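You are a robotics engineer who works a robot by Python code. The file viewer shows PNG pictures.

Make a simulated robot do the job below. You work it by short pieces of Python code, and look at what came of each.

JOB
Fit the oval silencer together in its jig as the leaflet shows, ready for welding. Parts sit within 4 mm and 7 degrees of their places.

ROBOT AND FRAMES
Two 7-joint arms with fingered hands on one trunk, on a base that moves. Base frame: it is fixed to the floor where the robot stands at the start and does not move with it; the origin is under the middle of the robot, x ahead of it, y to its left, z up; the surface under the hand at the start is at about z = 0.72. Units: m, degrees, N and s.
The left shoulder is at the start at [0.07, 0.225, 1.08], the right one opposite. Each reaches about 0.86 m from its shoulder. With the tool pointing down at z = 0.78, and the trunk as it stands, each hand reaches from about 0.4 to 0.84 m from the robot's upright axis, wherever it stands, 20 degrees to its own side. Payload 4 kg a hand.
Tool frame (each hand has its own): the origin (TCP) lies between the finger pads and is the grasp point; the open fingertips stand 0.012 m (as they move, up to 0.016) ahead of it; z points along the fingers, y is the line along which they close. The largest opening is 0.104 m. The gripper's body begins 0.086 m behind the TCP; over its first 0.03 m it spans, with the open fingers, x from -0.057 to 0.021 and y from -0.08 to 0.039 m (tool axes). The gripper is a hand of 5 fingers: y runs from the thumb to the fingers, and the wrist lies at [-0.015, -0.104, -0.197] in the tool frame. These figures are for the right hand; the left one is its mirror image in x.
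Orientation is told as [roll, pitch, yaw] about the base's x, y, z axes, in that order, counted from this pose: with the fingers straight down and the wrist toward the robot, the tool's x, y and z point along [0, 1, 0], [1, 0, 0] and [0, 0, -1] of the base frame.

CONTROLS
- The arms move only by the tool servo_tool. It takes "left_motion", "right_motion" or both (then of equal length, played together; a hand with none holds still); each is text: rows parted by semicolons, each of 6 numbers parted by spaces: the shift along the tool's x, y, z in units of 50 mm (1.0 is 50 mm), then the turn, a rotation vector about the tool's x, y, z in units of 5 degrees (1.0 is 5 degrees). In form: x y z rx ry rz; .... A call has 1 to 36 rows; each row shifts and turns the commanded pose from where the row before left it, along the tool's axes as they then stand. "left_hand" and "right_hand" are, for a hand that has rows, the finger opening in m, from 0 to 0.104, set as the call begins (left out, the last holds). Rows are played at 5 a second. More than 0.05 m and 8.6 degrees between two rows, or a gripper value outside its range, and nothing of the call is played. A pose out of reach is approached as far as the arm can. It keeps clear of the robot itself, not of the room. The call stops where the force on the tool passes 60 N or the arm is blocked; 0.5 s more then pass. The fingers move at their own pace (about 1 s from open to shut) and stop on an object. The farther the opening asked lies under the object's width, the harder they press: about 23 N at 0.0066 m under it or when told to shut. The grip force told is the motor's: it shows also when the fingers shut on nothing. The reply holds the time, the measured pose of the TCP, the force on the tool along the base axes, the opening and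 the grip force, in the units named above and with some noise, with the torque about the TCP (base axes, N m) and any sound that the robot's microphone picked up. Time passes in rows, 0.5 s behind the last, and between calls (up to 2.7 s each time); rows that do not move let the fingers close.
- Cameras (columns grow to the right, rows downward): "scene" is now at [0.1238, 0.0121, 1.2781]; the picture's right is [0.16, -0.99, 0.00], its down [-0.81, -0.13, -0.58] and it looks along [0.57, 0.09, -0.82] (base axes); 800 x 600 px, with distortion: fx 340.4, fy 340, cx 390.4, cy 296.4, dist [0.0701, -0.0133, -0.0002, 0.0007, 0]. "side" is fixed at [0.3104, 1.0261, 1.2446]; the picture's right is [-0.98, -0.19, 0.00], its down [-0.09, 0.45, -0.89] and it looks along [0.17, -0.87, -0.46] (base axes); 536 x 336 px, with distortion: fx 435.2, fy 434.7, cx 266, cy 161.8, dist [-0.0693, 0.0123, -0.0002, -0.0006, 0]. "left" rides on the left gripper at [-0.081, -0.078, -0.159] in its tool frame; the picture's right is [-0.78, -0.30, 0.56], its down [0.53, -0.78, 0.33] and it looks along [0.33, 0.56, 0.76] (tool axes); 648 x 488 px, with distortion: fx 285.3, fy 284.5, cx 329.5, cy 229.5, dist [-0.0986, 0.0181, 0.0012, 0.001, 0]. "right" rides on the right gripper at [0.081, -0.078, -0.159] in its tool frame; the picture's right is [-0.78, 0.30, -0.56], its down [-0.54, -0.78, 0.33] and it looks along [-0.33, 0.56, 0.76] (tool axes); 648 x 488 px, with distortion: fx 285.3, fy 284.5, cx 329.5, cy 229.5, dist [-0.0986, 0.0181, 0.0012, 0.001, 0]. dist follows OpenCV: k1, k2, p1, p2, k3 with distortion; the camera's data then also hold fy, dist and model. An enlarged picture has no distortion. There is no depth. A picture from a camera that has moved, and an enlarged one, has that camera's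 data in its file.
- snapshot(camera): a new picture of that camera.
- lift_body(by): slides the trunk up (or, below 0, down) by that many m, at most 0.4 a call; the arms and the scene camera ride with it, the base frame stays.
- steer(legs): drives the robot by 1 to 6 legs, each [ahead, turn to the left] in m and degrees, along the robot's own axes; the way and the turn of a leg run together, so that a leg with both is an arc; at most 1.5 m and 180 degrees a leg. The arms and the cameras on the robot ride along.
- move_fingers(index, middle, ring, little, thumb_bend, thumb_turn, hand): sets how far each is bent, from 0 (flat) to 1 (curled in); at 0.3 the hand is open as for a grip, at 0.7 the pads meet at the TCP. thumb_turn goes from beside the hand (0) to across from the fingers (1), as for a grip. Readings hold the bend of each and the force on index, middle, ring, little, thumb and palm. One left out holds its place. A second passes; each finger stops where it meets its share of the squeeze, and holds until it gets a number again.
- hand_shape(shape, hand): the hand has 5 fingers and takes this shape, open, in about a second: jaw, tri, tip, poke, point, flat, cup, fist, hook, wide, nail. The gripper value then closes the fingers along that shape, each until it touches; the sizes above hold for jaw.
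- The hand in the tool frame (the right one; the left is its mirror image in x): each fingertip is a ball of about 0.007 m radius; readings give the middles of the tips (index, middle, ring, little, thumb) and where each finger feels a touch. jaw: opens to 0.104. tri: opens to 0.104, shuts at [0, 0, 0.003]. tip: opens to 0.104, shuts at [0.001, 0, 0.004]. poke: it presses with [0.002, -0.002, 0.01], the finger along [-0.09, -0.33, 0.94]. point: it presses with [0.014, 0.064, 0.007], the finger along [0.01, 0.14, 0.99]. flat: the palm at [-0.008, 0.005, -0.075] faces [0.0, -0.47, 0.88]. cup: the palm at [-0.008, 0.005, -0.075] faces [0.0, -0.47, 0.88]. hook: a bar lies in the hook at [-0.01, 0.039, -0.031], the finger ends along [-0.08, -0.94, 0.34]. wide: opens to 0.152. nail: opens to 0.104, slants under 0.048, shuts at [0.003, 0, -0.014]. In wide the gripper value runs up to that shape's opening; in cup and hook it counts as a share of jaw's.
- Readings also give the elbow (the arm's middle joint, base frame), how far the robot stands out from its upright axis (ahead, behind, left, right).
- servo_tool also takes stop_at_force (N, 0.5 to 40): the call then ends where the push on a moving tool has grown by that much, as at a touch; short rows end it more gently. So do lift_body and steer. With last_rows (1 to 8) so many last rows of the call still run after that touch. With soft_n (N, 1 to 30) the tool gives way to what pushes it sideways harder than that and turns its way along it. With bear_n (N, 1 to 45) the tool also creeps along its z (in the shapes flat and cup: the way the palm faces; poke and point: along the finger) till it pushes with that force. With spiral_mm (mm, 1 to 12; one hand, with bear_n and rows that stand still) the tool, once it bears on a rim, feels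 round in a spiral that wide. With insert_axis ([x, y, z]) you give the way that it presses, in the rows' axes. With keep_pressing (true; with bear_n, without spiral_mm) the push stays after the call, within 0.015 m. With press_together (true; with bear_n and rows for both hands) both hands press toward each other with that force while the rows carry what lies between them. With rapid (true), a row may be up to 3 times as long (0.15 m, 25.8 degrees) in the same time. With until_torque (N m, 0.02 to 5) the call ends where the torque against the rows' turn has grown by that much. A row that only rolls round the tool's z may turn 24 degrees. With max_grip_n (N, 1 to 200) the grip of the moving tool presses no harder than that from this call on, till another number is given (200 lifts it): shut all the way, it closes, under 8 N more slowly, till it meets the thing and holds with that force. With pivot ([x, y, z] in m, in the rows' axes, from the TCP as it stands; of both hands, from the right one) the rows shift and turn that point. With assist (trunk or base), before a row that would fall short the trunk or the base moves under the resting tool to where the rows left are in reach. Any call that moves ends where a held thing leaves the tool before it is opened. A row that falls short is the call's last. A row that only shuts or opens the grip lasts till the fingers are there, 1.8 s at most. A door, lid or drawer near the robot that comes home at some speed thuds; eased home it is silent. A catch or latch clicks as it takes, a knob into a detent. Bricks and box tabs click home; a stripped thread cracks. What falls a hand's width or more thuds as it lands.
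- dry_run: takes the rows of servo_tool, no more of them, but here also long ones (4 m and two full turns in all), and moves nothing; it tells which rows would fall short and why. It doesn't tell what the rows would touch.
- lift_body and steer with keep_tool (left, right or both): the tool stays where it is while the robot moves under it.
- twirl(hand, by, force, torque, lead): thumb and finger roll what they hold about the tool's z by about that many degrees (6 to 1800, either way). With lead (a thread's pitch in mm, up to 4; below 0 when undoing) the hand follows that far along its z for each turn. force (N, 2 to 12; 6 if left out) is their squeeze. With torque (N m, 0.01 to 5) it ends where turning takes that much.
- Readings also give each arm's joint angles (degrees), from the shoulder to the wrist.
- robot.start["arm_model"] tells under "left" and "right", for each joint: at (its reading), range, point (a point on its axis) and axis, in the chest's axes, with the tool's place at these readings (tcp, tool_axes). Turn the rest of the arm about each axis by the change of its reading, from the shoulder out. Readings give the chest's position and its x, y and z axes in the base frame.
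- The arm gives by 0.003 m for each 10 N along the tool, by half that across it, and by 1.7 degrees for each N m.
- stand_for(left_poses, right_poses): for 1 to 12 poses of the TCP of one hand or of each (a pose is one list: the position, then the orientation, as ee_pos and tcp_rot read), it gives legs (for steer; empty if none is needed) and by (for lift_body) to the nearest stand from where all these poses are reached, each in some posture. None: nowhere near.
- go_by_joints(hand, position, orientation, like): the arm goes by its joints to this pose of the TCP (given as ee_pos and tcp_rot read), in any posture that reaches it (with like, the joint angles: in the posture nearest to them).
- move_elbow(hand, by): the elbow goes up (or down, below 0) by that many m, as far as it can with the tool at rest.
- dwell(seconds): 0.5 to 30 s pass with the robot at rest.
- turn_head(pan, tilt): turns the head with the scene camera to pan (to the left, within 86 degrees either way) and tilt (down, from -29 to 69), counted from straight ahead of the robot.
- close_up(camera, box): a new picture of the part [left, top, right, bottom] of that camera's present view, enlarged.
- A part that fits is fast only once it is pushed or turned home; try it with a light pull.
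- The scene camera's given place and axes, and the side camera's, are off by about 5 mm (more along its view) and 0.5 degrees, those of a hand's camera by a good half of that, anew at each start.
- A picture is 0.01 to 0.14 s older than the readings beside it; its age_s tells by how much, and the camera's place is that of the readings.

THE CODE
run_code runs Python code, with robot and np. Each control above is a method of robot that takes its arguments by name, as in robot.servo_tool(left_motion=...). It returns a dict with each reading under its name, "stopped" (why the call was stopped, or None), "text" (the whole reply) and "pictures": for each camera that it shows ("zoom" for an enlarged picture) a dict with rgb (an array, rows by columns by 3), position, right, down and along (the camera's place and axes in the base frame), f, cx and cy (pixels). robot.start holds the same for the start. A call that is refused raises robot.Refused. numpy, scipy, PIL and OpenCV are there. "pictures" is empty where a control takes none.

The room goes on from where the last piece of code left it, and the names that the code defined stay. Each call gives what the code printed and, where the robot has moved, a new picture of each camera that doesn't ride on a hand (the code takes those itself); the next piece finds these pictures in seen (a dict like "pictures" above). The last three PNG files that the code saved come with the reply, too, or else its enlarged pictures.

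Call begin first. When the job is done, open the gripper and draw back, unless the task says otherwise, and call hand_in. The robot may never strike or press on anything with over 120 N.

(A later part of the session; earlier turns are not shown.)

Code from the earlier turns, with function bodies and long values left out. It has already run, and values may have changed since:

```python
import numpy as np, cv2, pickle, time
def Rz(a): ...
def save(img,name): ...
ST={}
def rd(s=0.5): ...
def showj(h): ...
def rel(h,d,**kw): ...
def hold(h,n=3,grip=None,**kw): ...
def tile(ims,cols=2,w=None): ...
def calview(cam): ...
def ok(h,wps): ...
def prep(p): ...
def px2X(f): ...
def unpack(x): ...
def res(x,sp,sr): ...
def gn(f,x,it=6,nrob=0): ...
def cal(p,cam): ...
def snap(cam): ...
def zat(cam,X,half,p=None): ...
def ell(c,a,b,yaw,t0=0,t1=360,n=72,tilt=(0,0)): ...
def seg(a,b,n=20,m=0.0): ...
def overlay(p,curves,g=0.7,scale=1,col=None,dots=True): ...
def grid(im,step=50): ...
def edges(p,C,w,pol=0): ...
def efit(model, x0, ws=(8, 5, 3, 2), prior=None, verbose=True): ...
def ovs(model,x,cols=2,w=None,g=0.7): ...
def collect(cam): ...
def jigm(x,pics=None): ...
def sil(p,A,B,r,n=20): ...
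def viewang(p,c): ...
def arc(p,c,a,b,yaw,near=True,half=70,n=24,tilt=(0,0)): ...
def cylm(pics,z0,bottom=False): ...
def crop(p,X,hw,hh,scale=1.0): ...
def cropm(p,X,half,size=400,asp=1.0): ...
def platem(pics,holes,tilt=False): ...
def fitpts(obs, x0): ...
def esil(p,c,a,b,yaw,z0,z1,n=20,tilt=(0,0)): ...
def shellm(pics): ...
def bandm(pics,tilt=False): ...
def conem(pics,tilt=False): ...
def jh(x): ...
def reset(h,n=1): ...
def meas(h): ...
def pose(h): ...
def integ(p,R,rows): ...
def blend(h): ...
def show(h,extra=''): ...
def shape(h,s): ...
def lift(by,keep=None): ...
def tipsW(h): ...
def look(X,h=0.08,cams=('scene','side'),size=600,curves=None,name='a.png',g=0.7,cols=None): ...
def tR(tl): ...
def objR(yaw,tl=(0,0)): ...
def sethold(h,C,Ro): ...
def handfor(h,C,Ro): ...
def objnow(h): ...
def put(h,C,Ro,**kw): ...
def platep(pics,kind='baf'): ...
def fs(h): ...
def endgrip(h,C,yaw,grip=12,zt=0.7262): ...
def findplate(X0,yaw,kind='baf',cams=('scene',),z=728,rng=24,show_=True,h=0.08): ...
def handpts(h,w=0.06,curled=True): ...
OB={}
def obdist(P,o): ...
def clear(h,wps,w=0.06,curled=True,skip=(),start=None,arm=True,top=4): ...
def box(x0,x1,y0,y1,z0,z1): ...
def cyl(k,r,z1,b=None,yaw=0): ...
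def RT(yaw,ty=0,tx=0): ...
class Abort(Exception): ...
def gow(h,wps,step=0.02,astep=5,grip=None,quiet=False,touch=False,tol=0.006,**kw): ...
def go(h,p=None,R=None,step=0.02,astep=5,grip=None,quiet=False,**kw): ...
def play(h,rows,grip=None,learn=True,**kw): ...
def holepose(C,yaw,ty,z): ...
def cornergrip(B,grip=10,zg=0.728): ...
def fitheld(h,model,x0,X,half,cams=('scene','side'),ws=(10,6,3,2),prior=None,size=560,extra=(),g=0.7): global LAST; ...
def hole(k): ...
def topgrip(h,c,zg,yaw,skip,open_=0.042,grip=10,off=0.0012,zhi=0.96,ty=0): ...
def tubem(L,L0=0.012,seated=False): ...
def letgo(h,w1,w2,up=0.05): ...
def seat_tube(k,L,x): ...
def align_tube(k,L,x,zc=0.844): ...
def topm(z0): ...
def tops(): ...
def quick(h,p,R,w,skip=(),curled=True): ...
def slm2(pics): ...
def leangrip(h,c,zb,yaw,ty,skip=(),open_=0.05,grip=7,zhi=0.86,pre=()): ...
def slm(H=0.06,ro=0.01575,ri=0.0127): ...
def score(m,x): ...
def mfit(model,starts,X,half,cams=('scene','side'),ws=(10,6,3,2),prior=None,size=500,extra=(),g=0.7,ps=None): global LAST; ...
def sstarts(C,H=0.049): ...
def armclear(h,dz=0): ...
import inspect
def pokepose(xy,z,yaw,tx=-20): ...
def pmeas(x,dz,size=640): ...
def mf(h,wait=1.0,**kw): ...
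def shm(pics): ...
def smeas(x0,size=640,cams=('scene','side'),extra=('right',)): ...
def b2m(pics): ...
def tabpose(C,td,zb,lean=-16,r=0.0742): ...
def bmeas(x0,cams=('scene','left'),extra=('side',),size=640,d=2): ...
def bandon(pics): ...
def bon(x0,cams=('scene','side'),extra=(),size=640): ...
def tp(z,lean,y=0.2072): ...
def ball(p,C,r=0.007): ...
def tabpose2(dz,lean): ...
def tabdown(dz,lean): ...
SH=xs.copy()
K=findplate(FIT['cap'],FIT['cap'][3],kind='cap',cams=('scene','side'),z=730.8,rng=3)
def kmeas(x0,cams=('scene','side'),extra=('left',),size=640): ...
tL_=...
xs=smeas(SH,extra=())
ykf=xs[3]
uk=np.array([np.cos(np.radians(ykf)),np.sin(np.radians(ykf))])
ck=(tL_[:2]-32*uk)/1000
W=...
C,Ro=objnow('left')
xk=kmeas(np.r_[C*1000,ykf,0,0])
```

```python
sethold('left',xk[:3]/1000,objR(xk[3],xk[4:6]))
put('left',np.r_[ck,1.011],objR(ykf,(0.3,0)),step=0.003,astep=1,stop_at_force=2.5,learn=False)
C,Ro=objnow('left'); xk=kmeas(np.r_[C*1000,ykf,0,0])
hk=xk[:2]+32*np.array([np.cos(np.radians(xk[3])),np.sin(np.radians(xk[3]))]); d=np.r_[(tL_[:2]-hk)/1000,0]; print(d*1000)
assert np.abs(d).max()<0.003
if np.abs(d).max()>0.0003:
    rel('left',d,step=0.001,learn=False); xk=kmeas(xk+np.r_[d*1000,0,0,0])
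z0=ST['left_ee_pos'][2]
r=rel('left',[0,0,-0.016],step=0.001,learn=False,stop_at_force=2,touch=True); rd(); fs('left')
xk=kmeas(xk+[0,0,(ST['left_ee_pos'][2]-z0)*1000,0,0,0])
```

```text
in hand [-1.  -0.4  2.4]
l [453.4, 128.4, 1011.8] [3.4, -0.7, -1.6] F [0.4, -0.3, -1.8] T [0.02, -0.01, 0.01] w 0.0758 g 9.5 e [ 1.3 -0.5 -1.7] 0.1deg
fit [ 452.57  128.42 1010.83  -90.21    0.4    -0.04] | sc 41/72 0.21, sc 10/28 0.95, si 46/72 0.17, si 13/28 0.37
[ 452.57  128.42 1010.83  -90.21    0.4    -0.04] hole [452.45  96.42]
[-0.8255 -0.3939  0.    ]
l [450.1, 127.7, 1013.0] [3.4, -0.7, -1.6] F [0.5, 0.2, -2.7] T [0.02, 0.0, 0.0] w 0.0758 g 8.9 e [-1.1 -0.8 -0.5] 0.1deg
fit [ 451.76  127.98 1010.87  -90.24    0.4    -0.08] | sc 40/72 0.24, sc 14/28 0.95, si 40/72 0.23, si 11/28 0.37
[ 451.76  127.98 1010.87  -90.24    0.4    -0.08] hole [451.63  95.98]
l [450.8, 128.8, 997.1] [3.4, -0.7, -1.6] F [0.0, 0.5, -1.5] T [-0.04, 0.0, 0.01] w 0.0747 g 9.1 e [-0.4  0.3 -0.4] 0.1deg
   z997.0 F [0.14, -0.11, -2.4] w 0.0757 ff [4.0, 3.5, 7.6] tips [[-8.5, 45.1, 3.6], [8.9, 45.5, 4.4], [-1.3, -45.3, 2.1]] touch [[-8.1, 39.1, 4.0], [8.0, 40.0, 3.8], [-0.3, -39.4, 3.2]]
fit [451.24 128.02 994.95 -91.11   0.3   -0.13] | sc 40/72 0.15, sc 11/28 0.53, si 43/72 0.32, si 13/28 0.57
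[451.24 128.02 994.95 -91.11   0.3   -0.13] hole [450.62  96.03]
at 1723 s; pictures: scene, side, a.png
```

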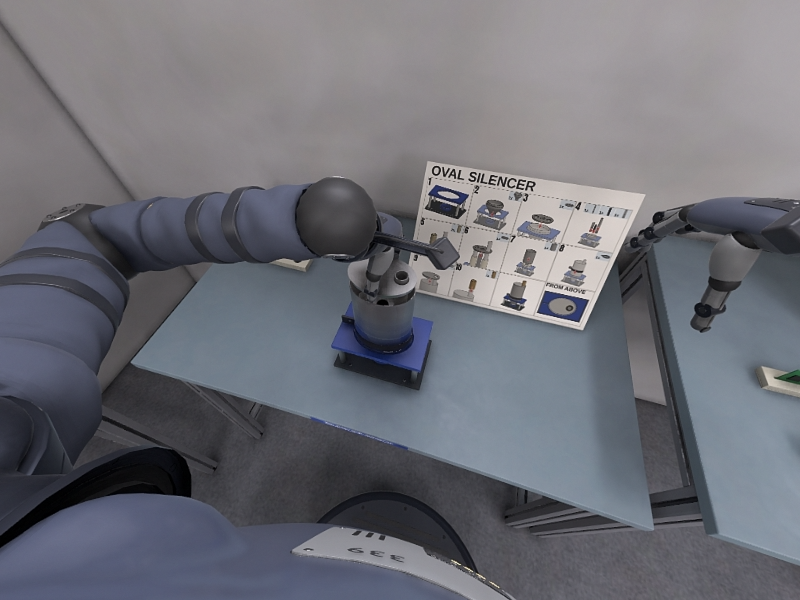

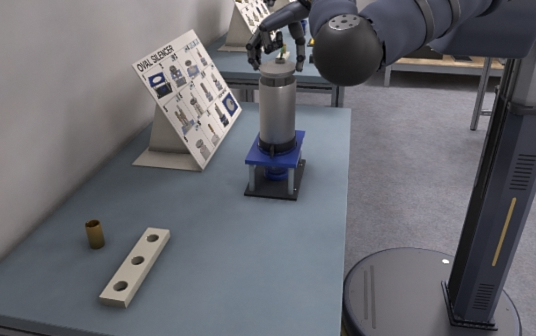

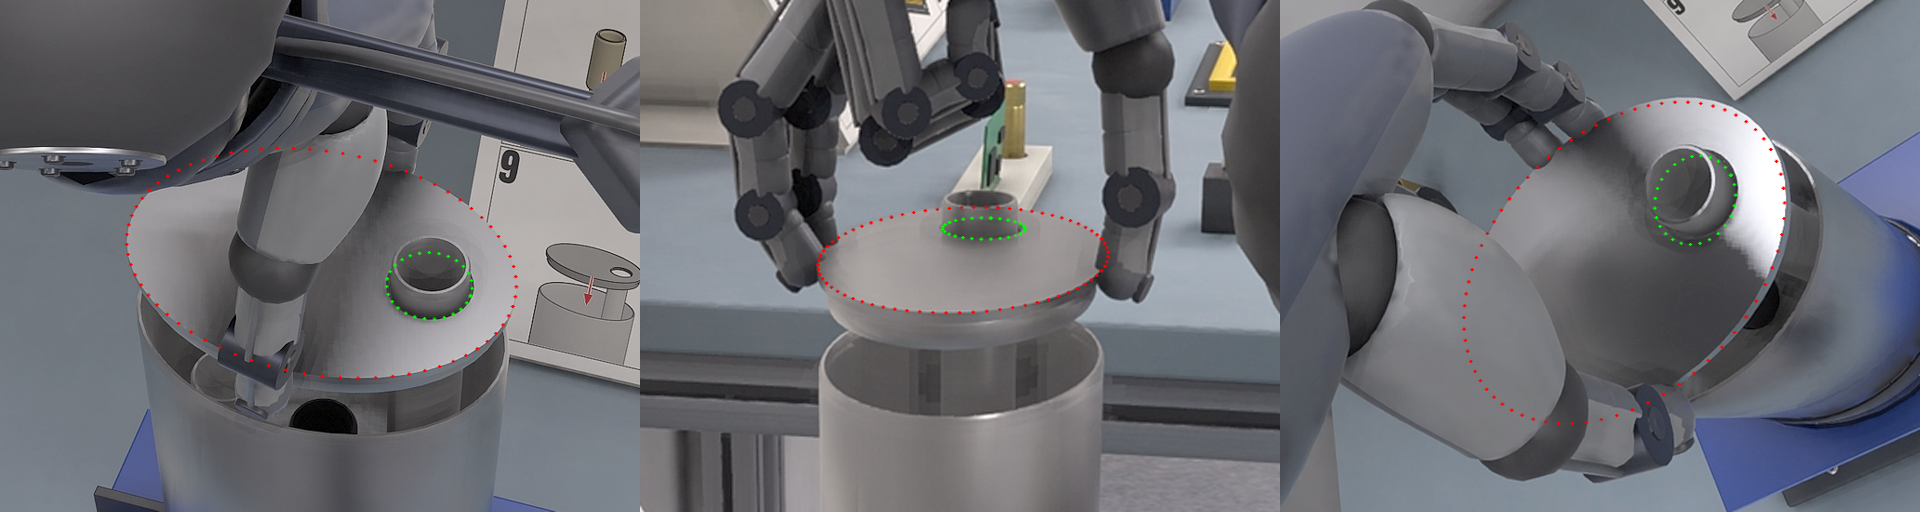

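```python
p,R=pose('left'); z0=ST['left_ee_pos'][2]
go('left',p+[0.0002,0,-0.0135],Rz(0.9)@R,step=0.0015,learn=False,stop_at_force=2)
xk=kmeas(xk+[0.2,0,-13.5,0.9,0,0])
d=np.r_[(xs[:2]-xk[:2])/1000,0]; print(d*1000); assert np.abs(d).max()<0.002
if np.abs(d).max()>0.0003: rel('left',d,step=0.001,learn=False)
z0=ST['left_ee_pos'][2]
r=rel('left',[0,0,-0.016],step=0.0008,learn=False,stop_at_force=2.5,touch=True); rd(); fs('left')
xk=kmeas(xk+np.r_[d[:2]*1000,(ST['left_ee_pos'][2]-z0)*1000,0,0,0])
```

```text
l [450.2, 128.9, 984.2] [3.4, -0.8, -1.1] F [-0.3, 0.3, -1.3] T [-0.01, -0.01, 0.03] w 0.0771 g 8.9 e [-1.2  0.4  0.2] 0.4deg
fit [451.8  127.29 981.24 -90.12   1.75  -0.6 ] | sc 43/72 0.15, sc 9/28 0.62, si 40/72 0.32, si 13/28 0.40
[451.8  127.29 981.24 -90.12   1.75  -0.6 ] hole [451.74  95.29]
[-0.4131  0.6582  0.    ]
l [451.3, 128.3, 983.2] [3.4, -0.8, -1.1] F [0.5, 0.0, -1.7] T [-0.01, -0.01, 0.01] w 0.0771 g 8.5 e [ 0.3 -0.8 -0.8] 0.4deg
STOPPED stopped in row 20 (left hand): the force on the tool changed by as much as was asked; the 
l [451.6, 129.0, 971.2] [3.4, -0.7, -1.1] F [-0.7, 0.2, -0.3] T [0.0, 0.03, -0.02] w 0.076 g 8.5 e [ 0.6 -0.1  3.2] 0.4deg
   z971.2 F [-0.15, 0.3, -0.59] w 0.0759 ff [3.5, 3.8, 7.4] tips [[-8.5, 45.1, 3.6], [8.9, 45.5, 4.4], [-0.2, -43.6, 3.4]] touch [[-7.7, 39.4, 4.7], [7.9, 39.6, 4.0], [-0.8, -39.5, 3.8]]
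fit [451.69 128.35 969.26 -89.66   0.05   0.03] | sc 39/72 0.27, sc 11/28 0.86, si 44/72 0.35, si 13/28 0.27
[451.69 128.35 969.26 -89.66   0.05   0.03] hole [451.88  96.35]
at 1731 s; pictures: scene, side, a.png
```

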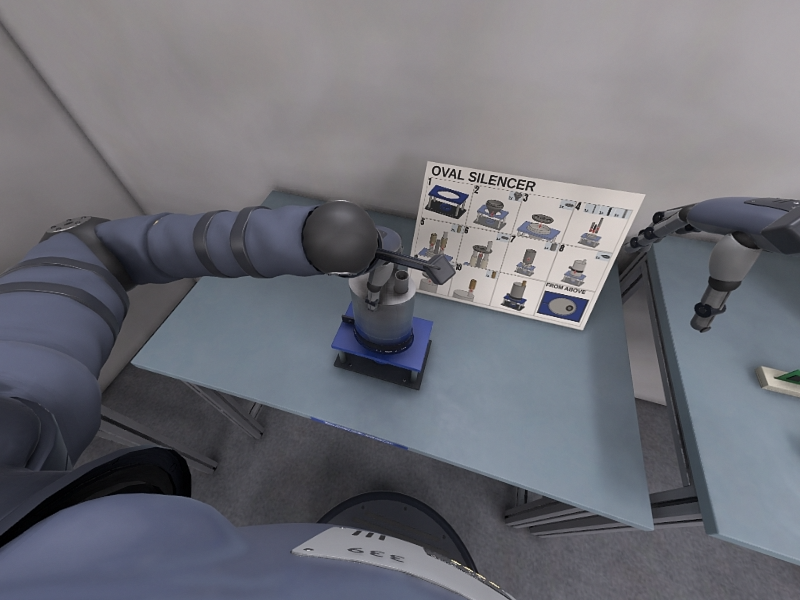

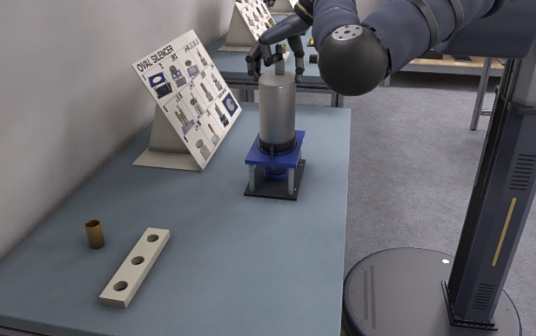

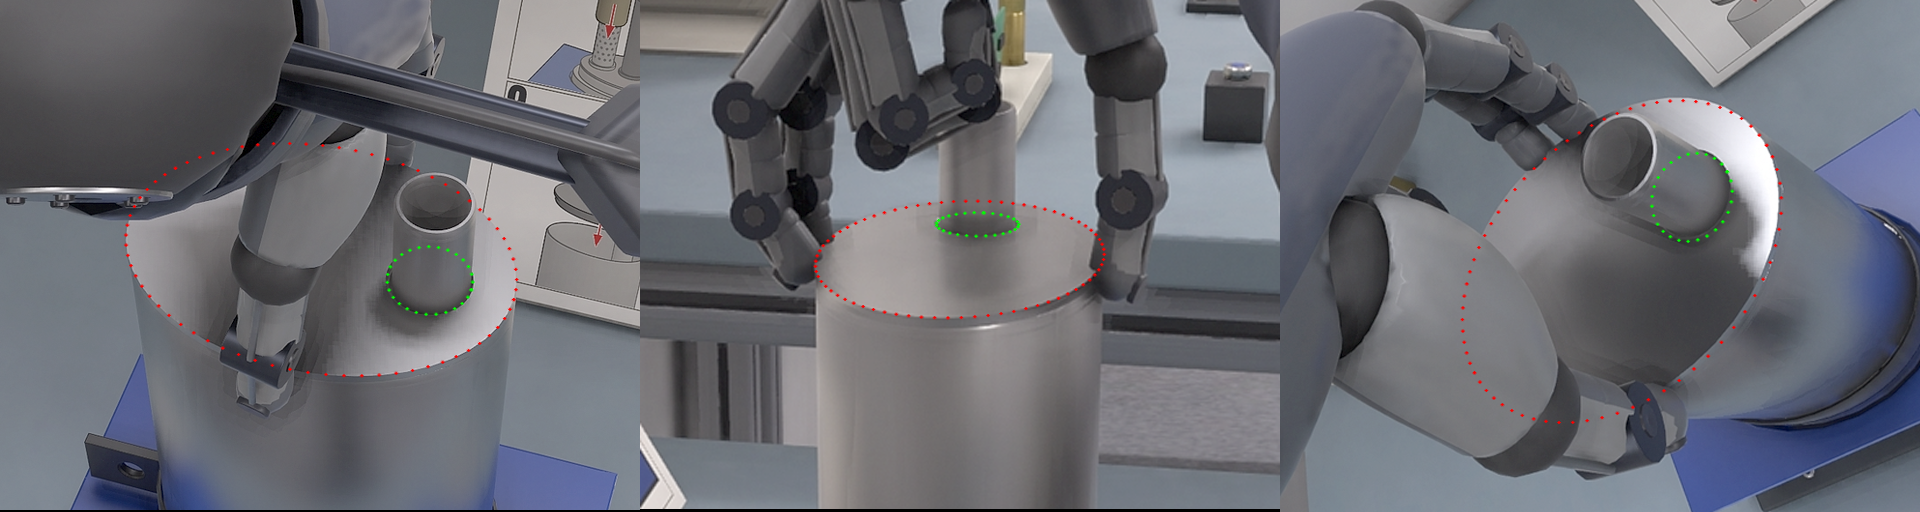

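```python
letgo('left',0.088,0.096,0.03); rel('left',[0,0.01,0.045],step=0.008,stop_at_force=4)
go('left',np.array([0.47,0.36,1.02]),RT(10),step=0.015); showj('left')
xk=kmeas(xk,extra=()); CAP=xk.copy(); OB.pop('cap'); OB['shell']=('cyl',0.4515,0.128,0.056,0.04,90,0.81,0.97)
brm=slm(0.05,0.01425,0.012)
def brassm(pics):
    def m(x):
        C=x[:3]/1000; M=[]
        for p in pics:
            M+=[(p,s) for s in sil(p,C+[0,0,0.003],C+[0,0,x[5]/1000-0.003],x[3]/1000,20)]+[(p,arc(p,C+[0,0,x[5]/1000],x[4]/1000,x[4]/1000,0,True,70,n=20)),(p,arc(p,C+[0,0,x[5]/1000-0.0004],x[3]/1000-0.0006,x[3]/1000-0.0006,0,False,60,n=20)),(p,arc(p,C+[0,0,0.0005],x[3]/1000-0.0005,x[3]/1000-0.0005,0,True,60,n=20))]
        return M
    return m
xr=mfit(brassm,[np.array([748.1,442.7,720.3,14.25,12,50.])],np.array([0.748,0.4427,0.745]),0.04,prior=[50,50,0.3,2,2,3],size=700); print(xr)
c=np.r_[xr[:2]/1000,0]
for yaw,ty in ((90,-40),(70,-40),(50,-35)):
    Rg=RT(yaw,ty); p=np.r_[c[:2],0.759]-Rg[:,2]*0.0037
    W=[(p+[-0.1,0,0.15],Rg),(p+[0,0,0.09],Rg),(p,None),(p+[0,0,0.09],None),(np.array([0.55,0.32,1.05]),RT(30,ty)),(np.array([0.4516,0.096,1.06]),RT(10,ty)),(np.array([0.4516,0.096,1.01]),None)]
    print(yaw,ty,ok('left',W)); clear('left',W,w=0.05,skip=('brass','tL'),top=3)
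```

```text
l [450.9, 130.2, 1001.2] [3.4, -0.8, -1.1] F [0.4, -0.3, -0.5] T [0.03, -0.02, -0.02] w 0.0956 g 0.1 e [-0.1  1.1  0. ] 0.4deg
l [451.9, 140.1, 1045.8] [3.4, -0.8, -1.1] F [1.0, -0.1, -0.8] T [0.02, -0.01, 0.0] w 0.0956 g 0.0 e [ 0.9  0.7 -0.4] 0.3deg
l [469.0, 361.0, 1021.1] [0.1, 0.1, 10.4] F [0.1, 0.6, -1.1] T [0.03, -0.01, -0.02] w 0.0956 g 0.0 e [-1.   1.   1.1] 0.4deg
left q [63.1, 83.6, -59.4, 127.0, 59.9, -73.0, 56.3] elbow [0.1266, 0.5514, 1.1929] chest [0.0005, 0.0002, 1.2062]
fit [451.44 128.41 969.24 -90.11  -0.04   0.14] | sc 62/72 0.16, sc 8/28 0.67, si 36/72 0.40, si 7/28 0.38
[451.44 128.41 969.24 -90.11  -0.04   0.14] hole [451.38  96.41]
fit [748.02 442.81 720.16  14.27  11.21  49.45] | sc 13/20 0.20, sc 12/20 0.09, sc 17/20 0.20, sc 12/20 0.57, sc 16/20 0.24, si 12/20 0.20, si 11/20 0.15, si 14/20 0.25, si 9/20 0.48, si 17/20 0.30
[748.0217 442.812  720.1584  14.2718  11.2078  49.4471]
90 -40 True
clear: rack 19mm(hand@32/81), shell 22mm(hand@80/81), table 24mm(hand@32/81)
70 -40 True
clear: rack 22mm(hand@29/78), shell 22mm(hand@77/78), table 24mm(hand@29/78)
50 -35 True
clear: shell 27mm(hand@77/78), table 29mm(hand@29/78), rack 33mm(hand@29/78)
at 1744 s; pictures: scene, side, a.png
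```

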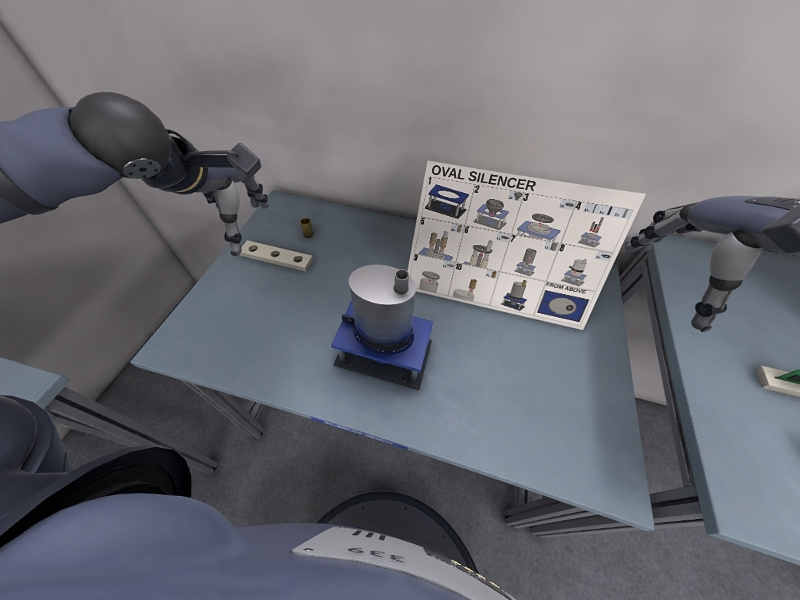

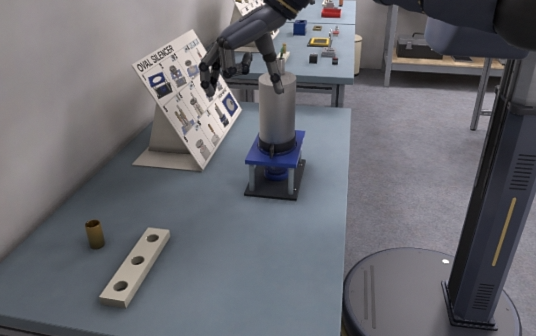

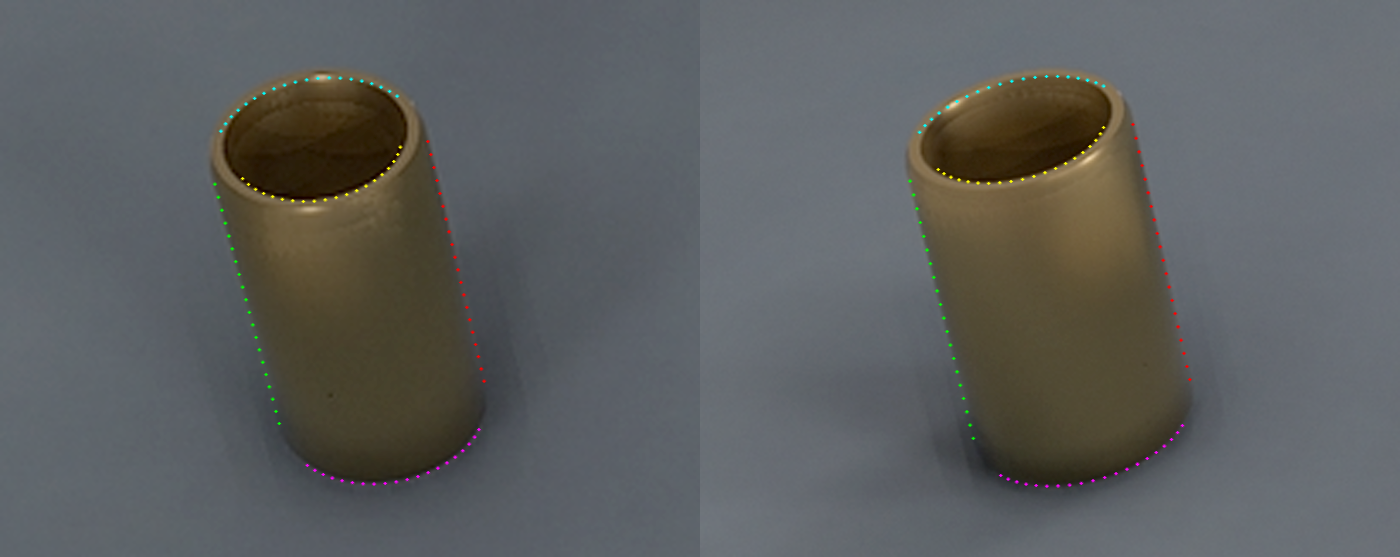

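```python
Rg=RT(70,-40); pB=np.r_[c[:2],0.760]-Rg[:,2]*0.0037
shape('left','tip'); hold('left',4,grip=0.05,max_grip_n=3)
W=[(pB+[-0.1,0,0.15],Rg),(pB+[0,0,0.09],Rg),(pB,None)]
assert ok('left',W)
gow('left',W[:2],step=0.015,astep=4); showj('left'); armclear('left')
go('left',pB+[0,0,0.035],Rg,step=0.008,stop_at_force=4); showj('left'); armclear('left')
go('left',pB,Rg,step=0.004,stop_at_force=3); showj('left'); armclear('left')
hold('left',4,grip=0.038)
tw=tipsW('left')[[0,4]]; print(np.round(tw*1000,1),np.round(tw.mean(0)*1000,1))
ps=[zat(k,c+[0,0,0.755],0.04) for k in ('scene','side','left')]
cc=[cropm(q,c+[0,0,0.755],0.045,600,0.8) for q in ps]
save(tile([overlay(q,[ball(q,tw[0]),ball(q,tw[1])],0.7) for q in cc],3),'b.png')
```

```text
l [746.6, 444.5, 853.6] [-39.9, -0.1, 70.2] F [0.1, -0.2, -1.2] T [-0.03, 0.0, 0.02] w 0.0493 g 0.0 e [0.8 0.9 0.8] 0.2deg
left q [54.7, 43.3, -64.0, 58.9, 19.9, -45.0, 121.5] elbow [0.2802, 0.4385, 1.0688] chest [0.0001, -0.0, 1.2078]
arm [('shell', 175), ('rack', 209)]
l [745.5, 444.0, 798.2] [-40.0, 0.0, 70.2] F [0.0, -0.2, 0.4] T [0.0, 0.02, 0.02] w 0.0493 g 0.0 e [-0.3  0.4  0.4] 0.2deg
left q [52.3, 38.1, -65.4, 48.7, 15.6, -37.6, 125.4] elbow [0.2898, 0.414, 1.048] chest [0.0002, -0.0006, 1.2073]
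arm [('rack', 155), ('shell', 163)]
l [744.7, 445.0, 762.9] [-40.0, -0.1, 70.1] F [0.0, 0.8, 0.7] T [-0.02, 0.03, 0.02] w 0.0493 g 0.1 e [-1.1  1.4  0.1] 0.1deg
left q [50.9, 33.3, -64.7, 39.4, 12.2, -31.7, 127.1] elbow [0.2959, 0.3939, 1.0331] chest [0.0002, -0.0006, 1.2073]
arm [('rack', 121), ('table', 136)]
[[756.5 467.6 759. ]
 [738.1 417.9 760. ]] [747.3 442.8 759.5]
at 1760 s; pictures: scene, side, b.png
```

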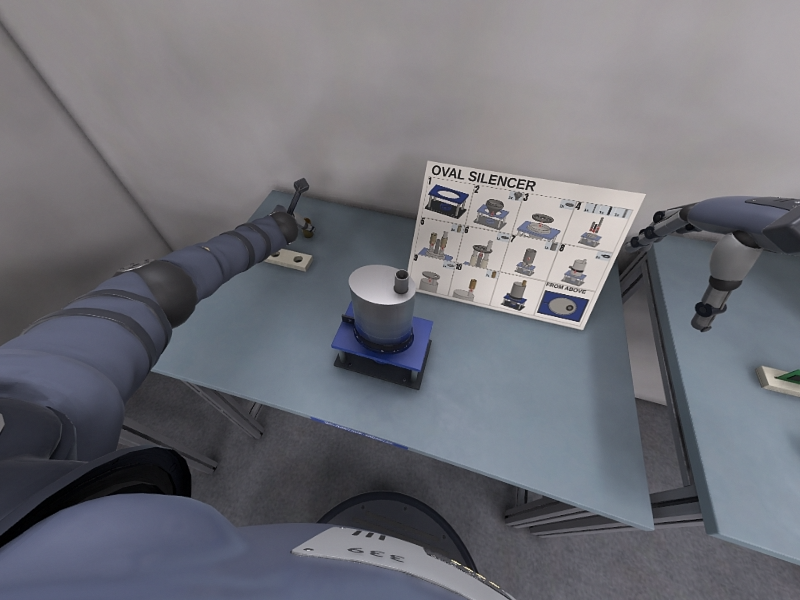

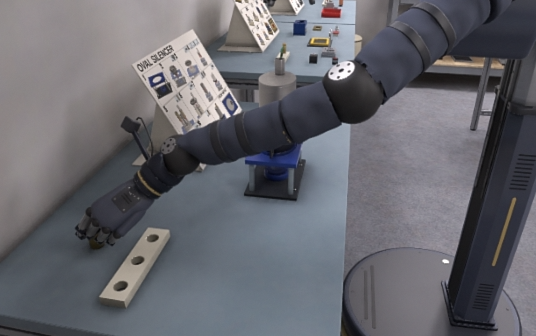

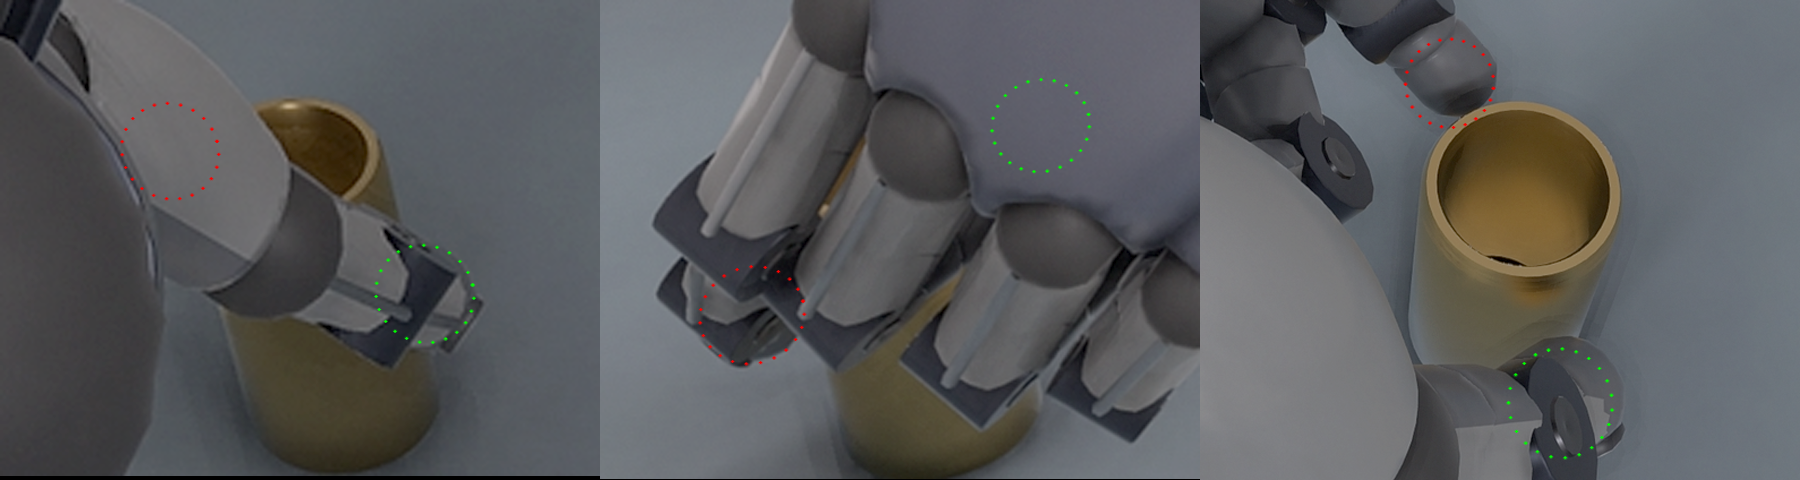

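```python
rel('left',[0.0006,0,0],step=0.001,learn=False,quiet=True)
hold('left',10,grip=0.0,max_grip_n=7); rd(); fs('left'); print(ST['left_finger forces'])
rel('left',[0,0,0.006],step=0.002,learn=False); rd(1); fs('left'); assert 0.018<ST['left_grip_width']<0.032
sethold('left',np.r_[c[:2],0.7262],objR(70)); OB.pop('brass')
rel('left',[0,0,0.08],step=0.008)
W=[handfor('left',np.array([0.60,0.36,0.97]),objR(40)),handfor('left',np.array([0.47,0.20,1.02]),objR(15))]
print(ok('left',W),clear('left',W,w=0.03,top=3))
gow('left',W,step=0.012,astep=3); rd(); fs('left'); showj('left')
C,Ro=objnow('left'); print(C)
brm=slm(0.05,0.01427,0.0118)
def rmeas(x0,cams=('scene','side'),extra=('left',),size=600):
    x0=np.array(x0,float)
    x=mfit(brm,[x0+[a,b,0,ta,tb] for a,b,ta,tb in ((0,0,0,0),(1,1,2,-2),(-1,-1,-2,2),(1,-1,-2,-2),(-1,1,2,2))],x0[:3]/1000+[0,0,0.02],0.04,cams=cams,extra=extra,size=size)
    print(np.round(x,2)); return x
xr=rmeas(np.r_[C*1000,0,0])
```

```text
z763.5 F [-0.61, 0.09, 0.44] w 0.0253 ff [5.6, 0.0, 5.5] tips [[0.4, 19.3, 3.9], [8.4, -2.0, -59.5], [0.3, -18.2, 3.5]] touch [[0.4, 14.9, 3.9], None, [0.5, -13.2, 3.3]]
[5.6, 0.0, 0.0, 0.1, 5.5, 0.0]
l [745.6, 445.0, 768.9] [-40.1, -0.2, 70.2] F [-0.2, 0.0, 0.0] T [0.01, -0.03, 0.0] w 0.0253 g 6.6 e [-0.7  1.2  0.1] 0.3deg
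   z768.5 F [-0.05, -0.09, -1.2] w 0.0253 ff [5.4, 0.0, 5.3] tips [[0.4, 19.3, 3.9], [8.4, -2.0, -59.5], [0.3, -18.2, 3.5]] touch [[0.0, 14.9, 3.8], None, [0.2, -12.7, 2.9]]
in hand [25.9 -0.3 33.9]
l [746.3, 444.7, 848.1] [-39.9, -0.2, 70.2] F [-1.0, 0.8, -0.9] T [0.0, -0.01, 0.01] w 0.0252 g 7.1 e [ 0.   0.9 -0.7] 0.3deg
clear: rack 97mm(hand@0/32), shell 97mm(hand@30/32), table 111mm(hand@0/32)
True 0.09665085105689553
l [469.4, 202.2, 1063.7] [-40.2, -0.2, 15.0] F [0.2, 0.2, -0.7] T [-0.02, 0.0, 0.0] w 0.0249 g 7.4 e [-0.4  0.2  1.1] 0.3deg
   z1063.9 F [-0.01, 0.31, -1.28] w 0.0249 ff [5.6, 0.0, 5.5] tips [[0.4, 19.3, 3.9], [8.4, -2.0, -59.5], [0.3, -18.2, 3.5]] touch [[-0.3, 14.8, 3.7], None, [-0.3, -13.3, 3.4]]
left q [59.0, 80.9, -59.1, 136.4, 56.7, -48.8, 93.8] elbow [0.1327, 0.5486, 1.1847] chest [0.0009, -0.0, 1.2128]
[0.47   0.2    1.0201]
fit [ 470.7   200.5  1019.55    2.86    0.45] | sc 17/20 0.11, sc 4/20 0.49, sc 15/20 0.36, sc 16/20 0.19, sc 5/20 0.97, si 15/20 0.44, si 9/20 0.44, si 17/20 0.08, si 4/20 0.69, si 1/20 0.74
[ 470.7   200.5  1019.55    2.86    0.45]
at 1778 s; pictures: scene, side, a.png
```

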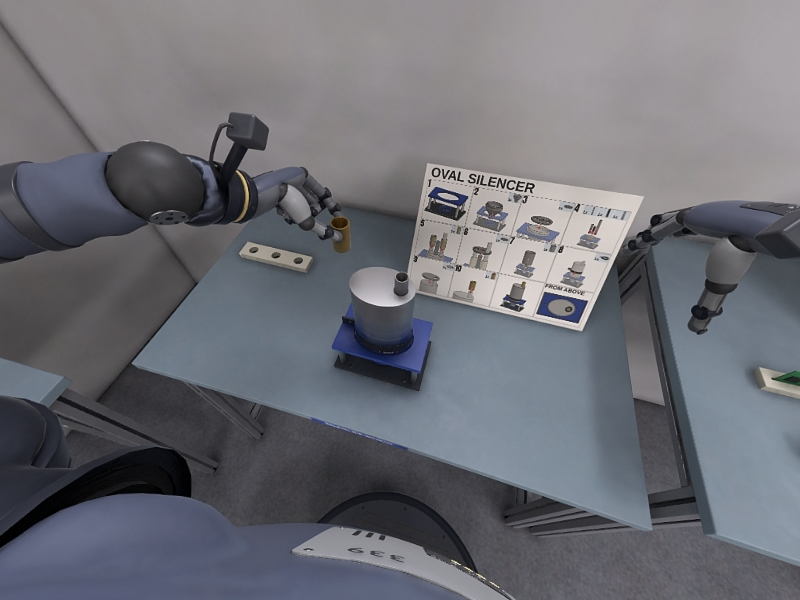

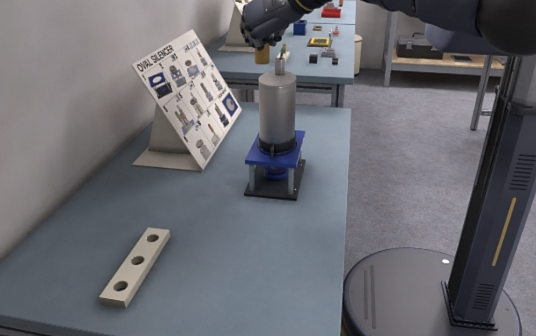

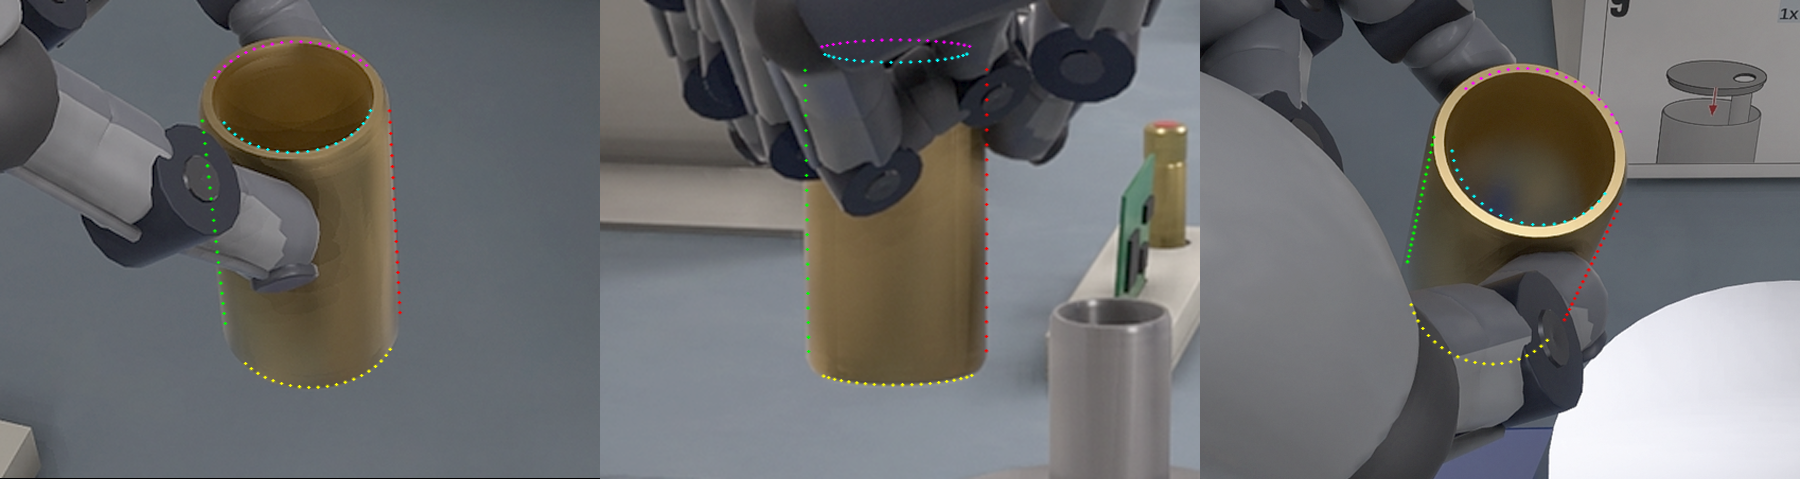

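```python
def brm(pics):
    ro,ri,H=0.01427,0.0118,0.05
    def m(x):
        C=x[:3]/1000; tl=x[3:5]; u=tR(tl)[:,2]; M=[]
        for p in pics:
            M+=[(p,s) for s in sil(p,C+u*0.004,C+u*(H-0.004),ro,24)]+[(p,arc(p,C+u*0.0003,ro-0.001,ro-0.001,0,True,45,n=16,tilt=tl)),(p,arc(p,C+u*H,ri+0.0002,ri+0.0002,0,True,60,n=20,tilt=tl)),(p,arc(p,C+u*H,ro-0.001,ro-0.001,0,False,60,n=20,tilt=tl))]
        return M
    return m
xr=rmeas(xr,cams=('scene','side','left'),extra=())
sethold('left',xr[:3]/1000,objR(15,xr[3:5]))
def Ltop():
    return mfit(topm(0.972),[np.r_[tL_,0,0]],np.r_[tL_[:2]/1000,0.99],0.035,prior=[50,50,50,0.1,0.1])
try:
    xl=Ltop(); print(xl); tL_=xl[:3]
except Exception as e: print('Ltop',e)
W=[handfor('left',np.r_[tL_[:2]/1000,1.022],objR(10)),handfor('left',np.r_[tL_[:2]/1000,1.011],objR(10)),handfor('left',np.r_[tL_[:2]/1000,0.969],objR(10))]
print(ok('left',W),clear('left',W,w=0.03,skip=('tL',),top=3))
gow('left',W[:1],step=0.008,astep=2); gow('left',W[1:2],step=0.003,stop_at_force=2.5); rd(); fs('left'); showj('left')
C,Ro=objnow('left'); xr=rmeas(np.r_[C*1000,0,0],cams=('scene','side','left'),extra=()); print(tL_)
```

```text
fit [ 470.74  200.38 1019.08    2.18    0.55] | sc 13/24 0.43, sc 8/24 0.17, sc 13/16 0.23, sc 13/20 0.89, sc 3/20 0.97, si 19/24 0.13, si 12/24 0.56, si 0/16 2.12, si 4/20 0.51, si 3/20 0.50, le 11/24 0.26, le 0/24 -1.00, le 1/16 0.05, le 14/20 0.18, le 0/20 -1.00
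[ 470.74  200.38 1019.08    2.18    0.55]
in hand [26.7  0.5 34.6]
fit [ 452.1    96.02 1003.28   -0.      0.  ] | sc 1/30 0.17, sc 2/30 0.12, sc 8/24 0.24, si 0/30 -1.00, si 1/30 0.79, si 20/24 0.24
[ 452.0955   96.0243 1003.2821   -0.0005    0.0016]
clear: shell 23mm(hand@11/12), bandJ 154mm(hand@11/12), tabJ 156mm(hand@11/12)
True 0.022848814679462436
l [451.6, 99.0, 1066.3] [-41.9, -0.1, 10.2] F [-0.6, -0.4, -1.5] T [-0.02, 0.02, -0.02] w 0.0249 g 6.7 e [ 0.6 -0.4  0.7] 0.4deg
l [451.9, 98.8, 1055.3] [-41.9, -0.1, 10.2] F [0.1, 0.7, -0.2] T [0.02, -0.04, -0.01] w 0.0249 g 6.8 e [ 0.9 -0.6  0.7] 0.4deg
   z1055.3 F [0.26, -0.08, -0.86] w 0.0249 ff [5.5, 0.0, 5.4] tips [[0.4, 19.3, 3.9], [8.4, -2.0, -59.5], [0.3, -18.2, 3.5]] touch [[-0.2, 15.3, 3.9], None, [0.2, -13.0, 2.8]]
left q [58.3, 62.1, -60.3, 140.7, 43.7, -62.5, 104.5] elbow [0.2198, 0.5111, 1.1316] chest [0.001, -0.0, 1.2128]
fit [ 452.84   96.4  1010.9    -0.35    0.27] | sc 8/24 0.40, sc 3/24 0.78, sc 14/16 0.13, sc 3/20 1.06, sc 13/20 0.44, si 17/24 0.10, si 11/24 0.10, si 1/16 0.10, si 5/20 0.36, si 2/20 0.51, le 2/24 0.50, le 8/24 0.53, le 2/16 0.26, le 9/20 0.32, le 2/20 0.95
[ 452.84   96.4  1010.9    -0.35    0.27]
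[ 452.0955   96.0243 1003.2821]
at 1784 s; pictures: scene, side, a.png
```

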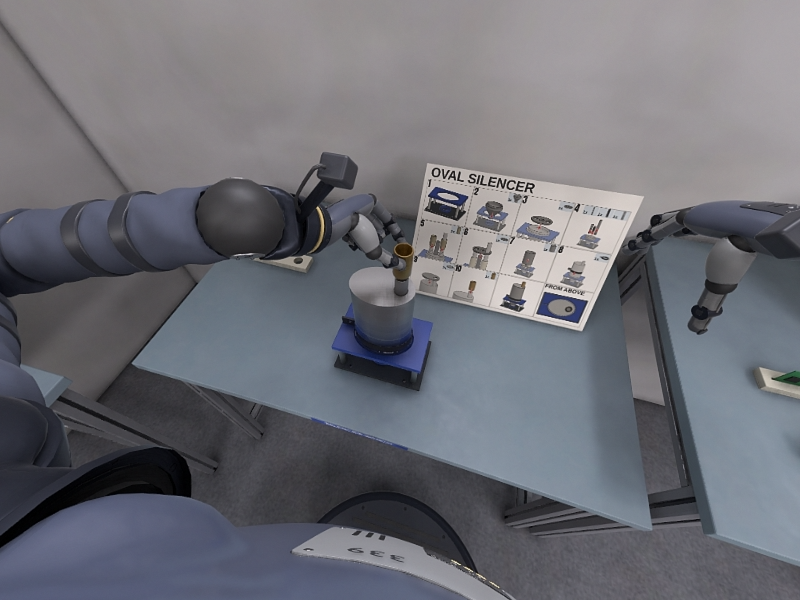

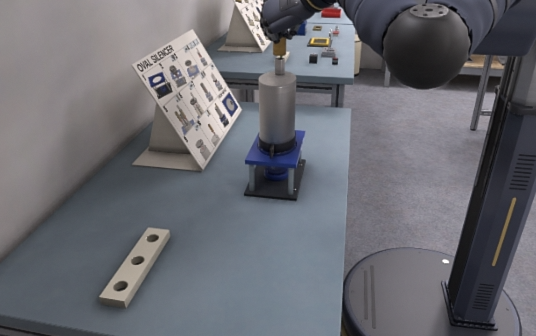

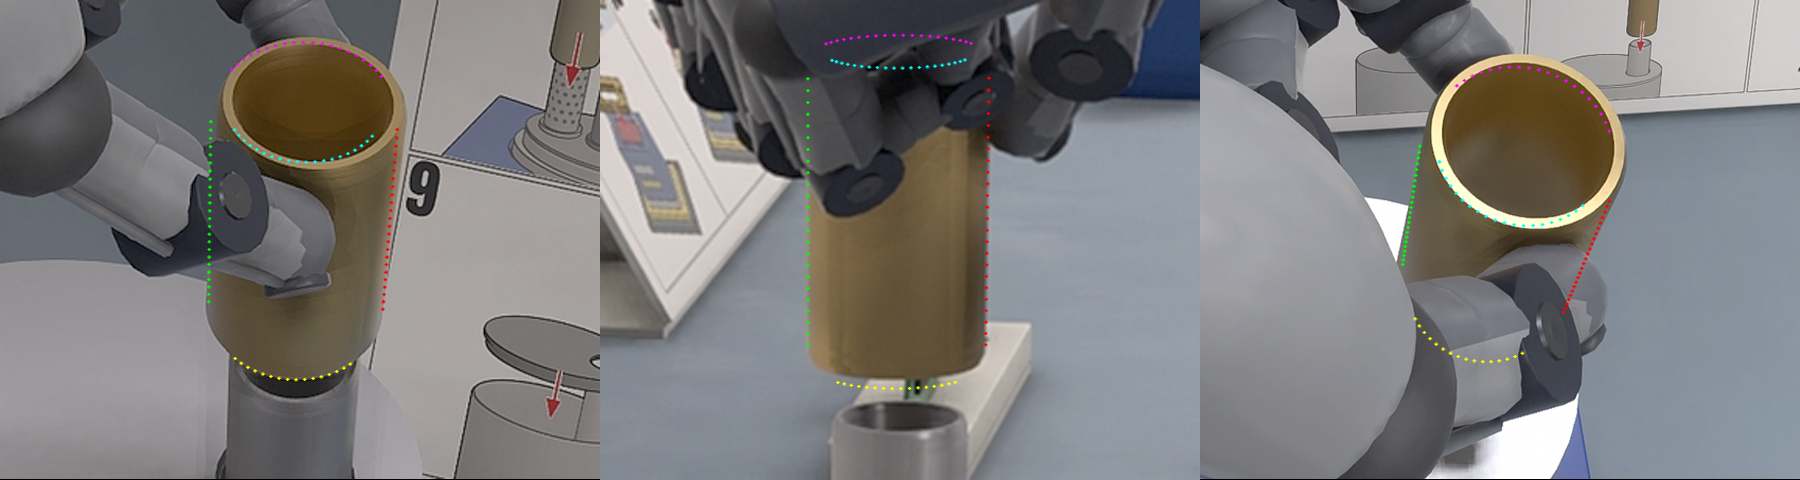

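```python
def brm(pics):
    ro,ri,H=0.01427,0.0118,0.05
    def m(x):
        C=x[:3]/1000; tl=x[3:5]; u=tR(tl)[:,2]; M=[]
        for i,p in enumerate(pics):
            M+=[(p,s) for s in sil(p,C+u*0.004,C+u*(H-0.004),ro,24)]+[(p,arc(p,C+u*0.0002,ro-0.0016,ro-0.0016,0,True,40,n=16,tilt=tl))]
            if i==0: M+=[(p,arc(p,C+u*H,ri+0.0001,ri+0.0001,0,True,80,n=24,tilt=tl)),(p,arc(p,C+u*H,ri+0.0001,ri+0.0001,0,False,80,n=24,tilt=tl))]
        return M
    return m
xr=rmeas([452.6,96.2,1012,1.0,0.2])
def Lm(pics):
    def m(x):
        C=np.r_[x[:2]/1000,0]; return [(p,s) for p in pics for s in sil(p,C+[0,0,0.975],C+[0,0,0.998],0.011,20)]
    return m
xl=mfit(Lm,[np.array([451.7,96.1])],np.array([0.4517,0.096,1.0]),0.04,ws=(5,3,2),size=600); print(xl)
import shutil; shutil.copy('a.png','b.png')
d=np.r_[(xl-xr[:2])/1000,0]; print(d*1000)
xr=rmeas(xr)
```

```text
fit [ 453.24   95.12 1011.74    0.09   -0.39] | sc 9/24 0.73, sc 3/24 0.10, sc 2/16 0.88, sc 19/24 0.10, sc 8/24 0.46, si 17/24 0.17, si 12/24 0.10, si 12/16 0.13
[ 453.24   95.12 1011.74    0.09   -0.39]
fit [452.33  95.98] | sc 16/20 0.09, sc 14/20 0.10, si 15/20 0.09, si 10/20 0.08
[452.3321  95.9791]
[-0.9104  0.8587  0.    ]
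fit [ 453.22   94.94 1011.74   -0.11   -0.4 ] | sc 8/24 0.73, sc 4/24 0.19, sc 3/16 0.38, sc 19/24 0.03, sc 8/24 0.18, si 17/24 0.19, si 9/24 0.19, si 11/16 0.17
[ 453.22   94.94 1011.74   -0.11   -0.4 ]
at 1784 s; pictures: b.png, a.png
```

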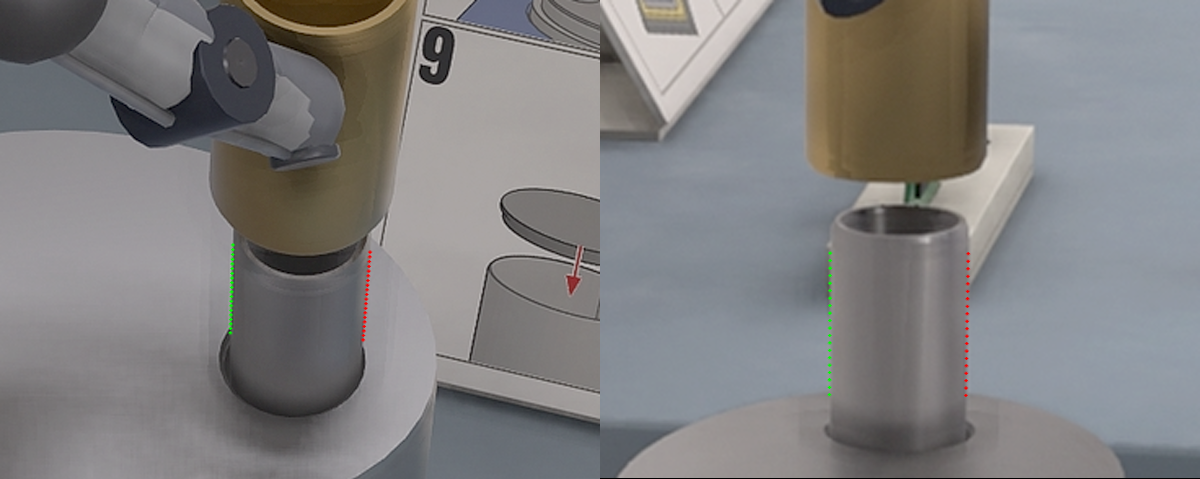

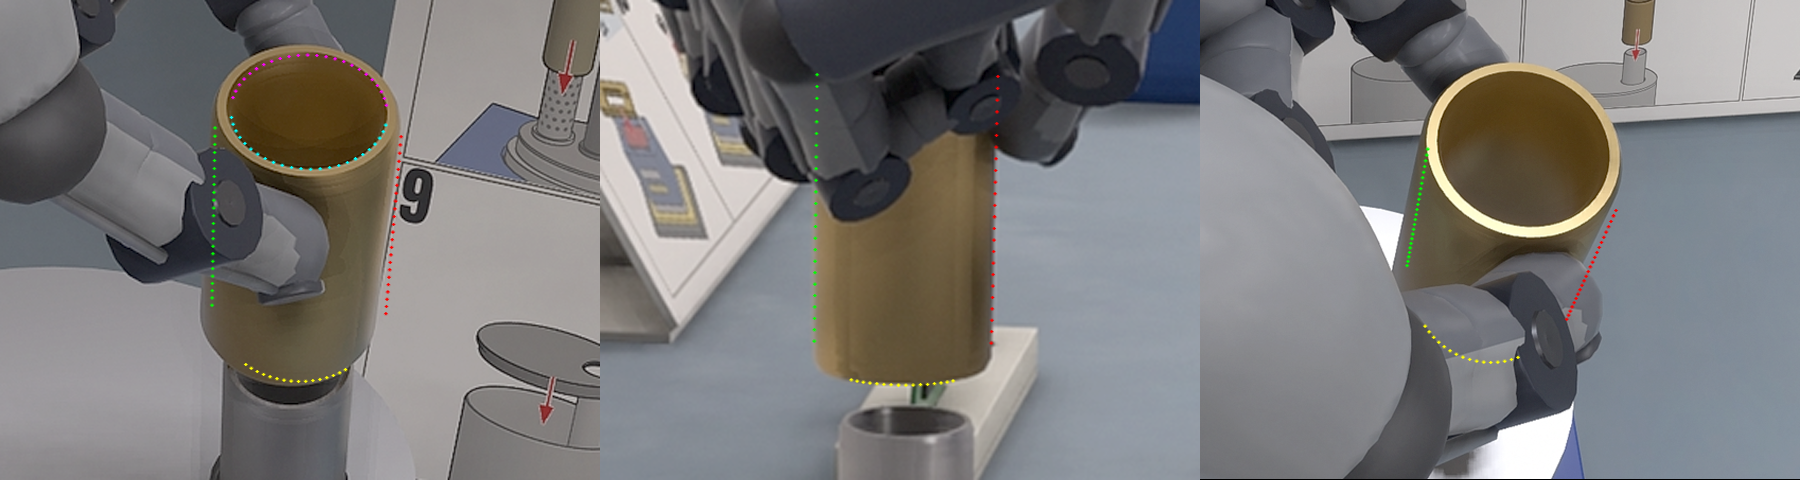

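```python
sethold('left',np.array([0.4531,0.0965,1.0117]),objR(10,(1.7,-0.3)))
put('left',np.array([0.4523,0.0960,1.0075]),objR(10),step=0.002,astep=1,learn=False,stop_at_force=2)
ps=look(np.array([0.4523,0.096,1.015]),0.04,cams=('scene','side'),size=700,curves=None,name=None)
cc=[cropm(q,np.array([0.4523,0.096,1.02]),0.05,700,0.8) for q in ps]
save(tile([overlay(q,list(sil(q,np.array([0.4523,0.096,1.008]),np.array([0.4523,0.096,1.056]),0.01427,20))+list(sil(q,np.array([0.4523,0.096,0.972]),np.array([0.4523,0.096,1.002]),0.011,20)),0.7) for q in cc],2),'b.png')
```

```text
in hand [26.5  1.5 33.9]
l [450.5, 99.7, 1050.7] [-43.8, 0.8, 10.2] F [-0.2, 0.0, -0.8] T [0.01, 0.02, 0.04] w 0.0249 g 6.5 e [ 0.  -0.4  0.4] 0.3deg
at 1785 s; pictures: scene, side, b.png
```

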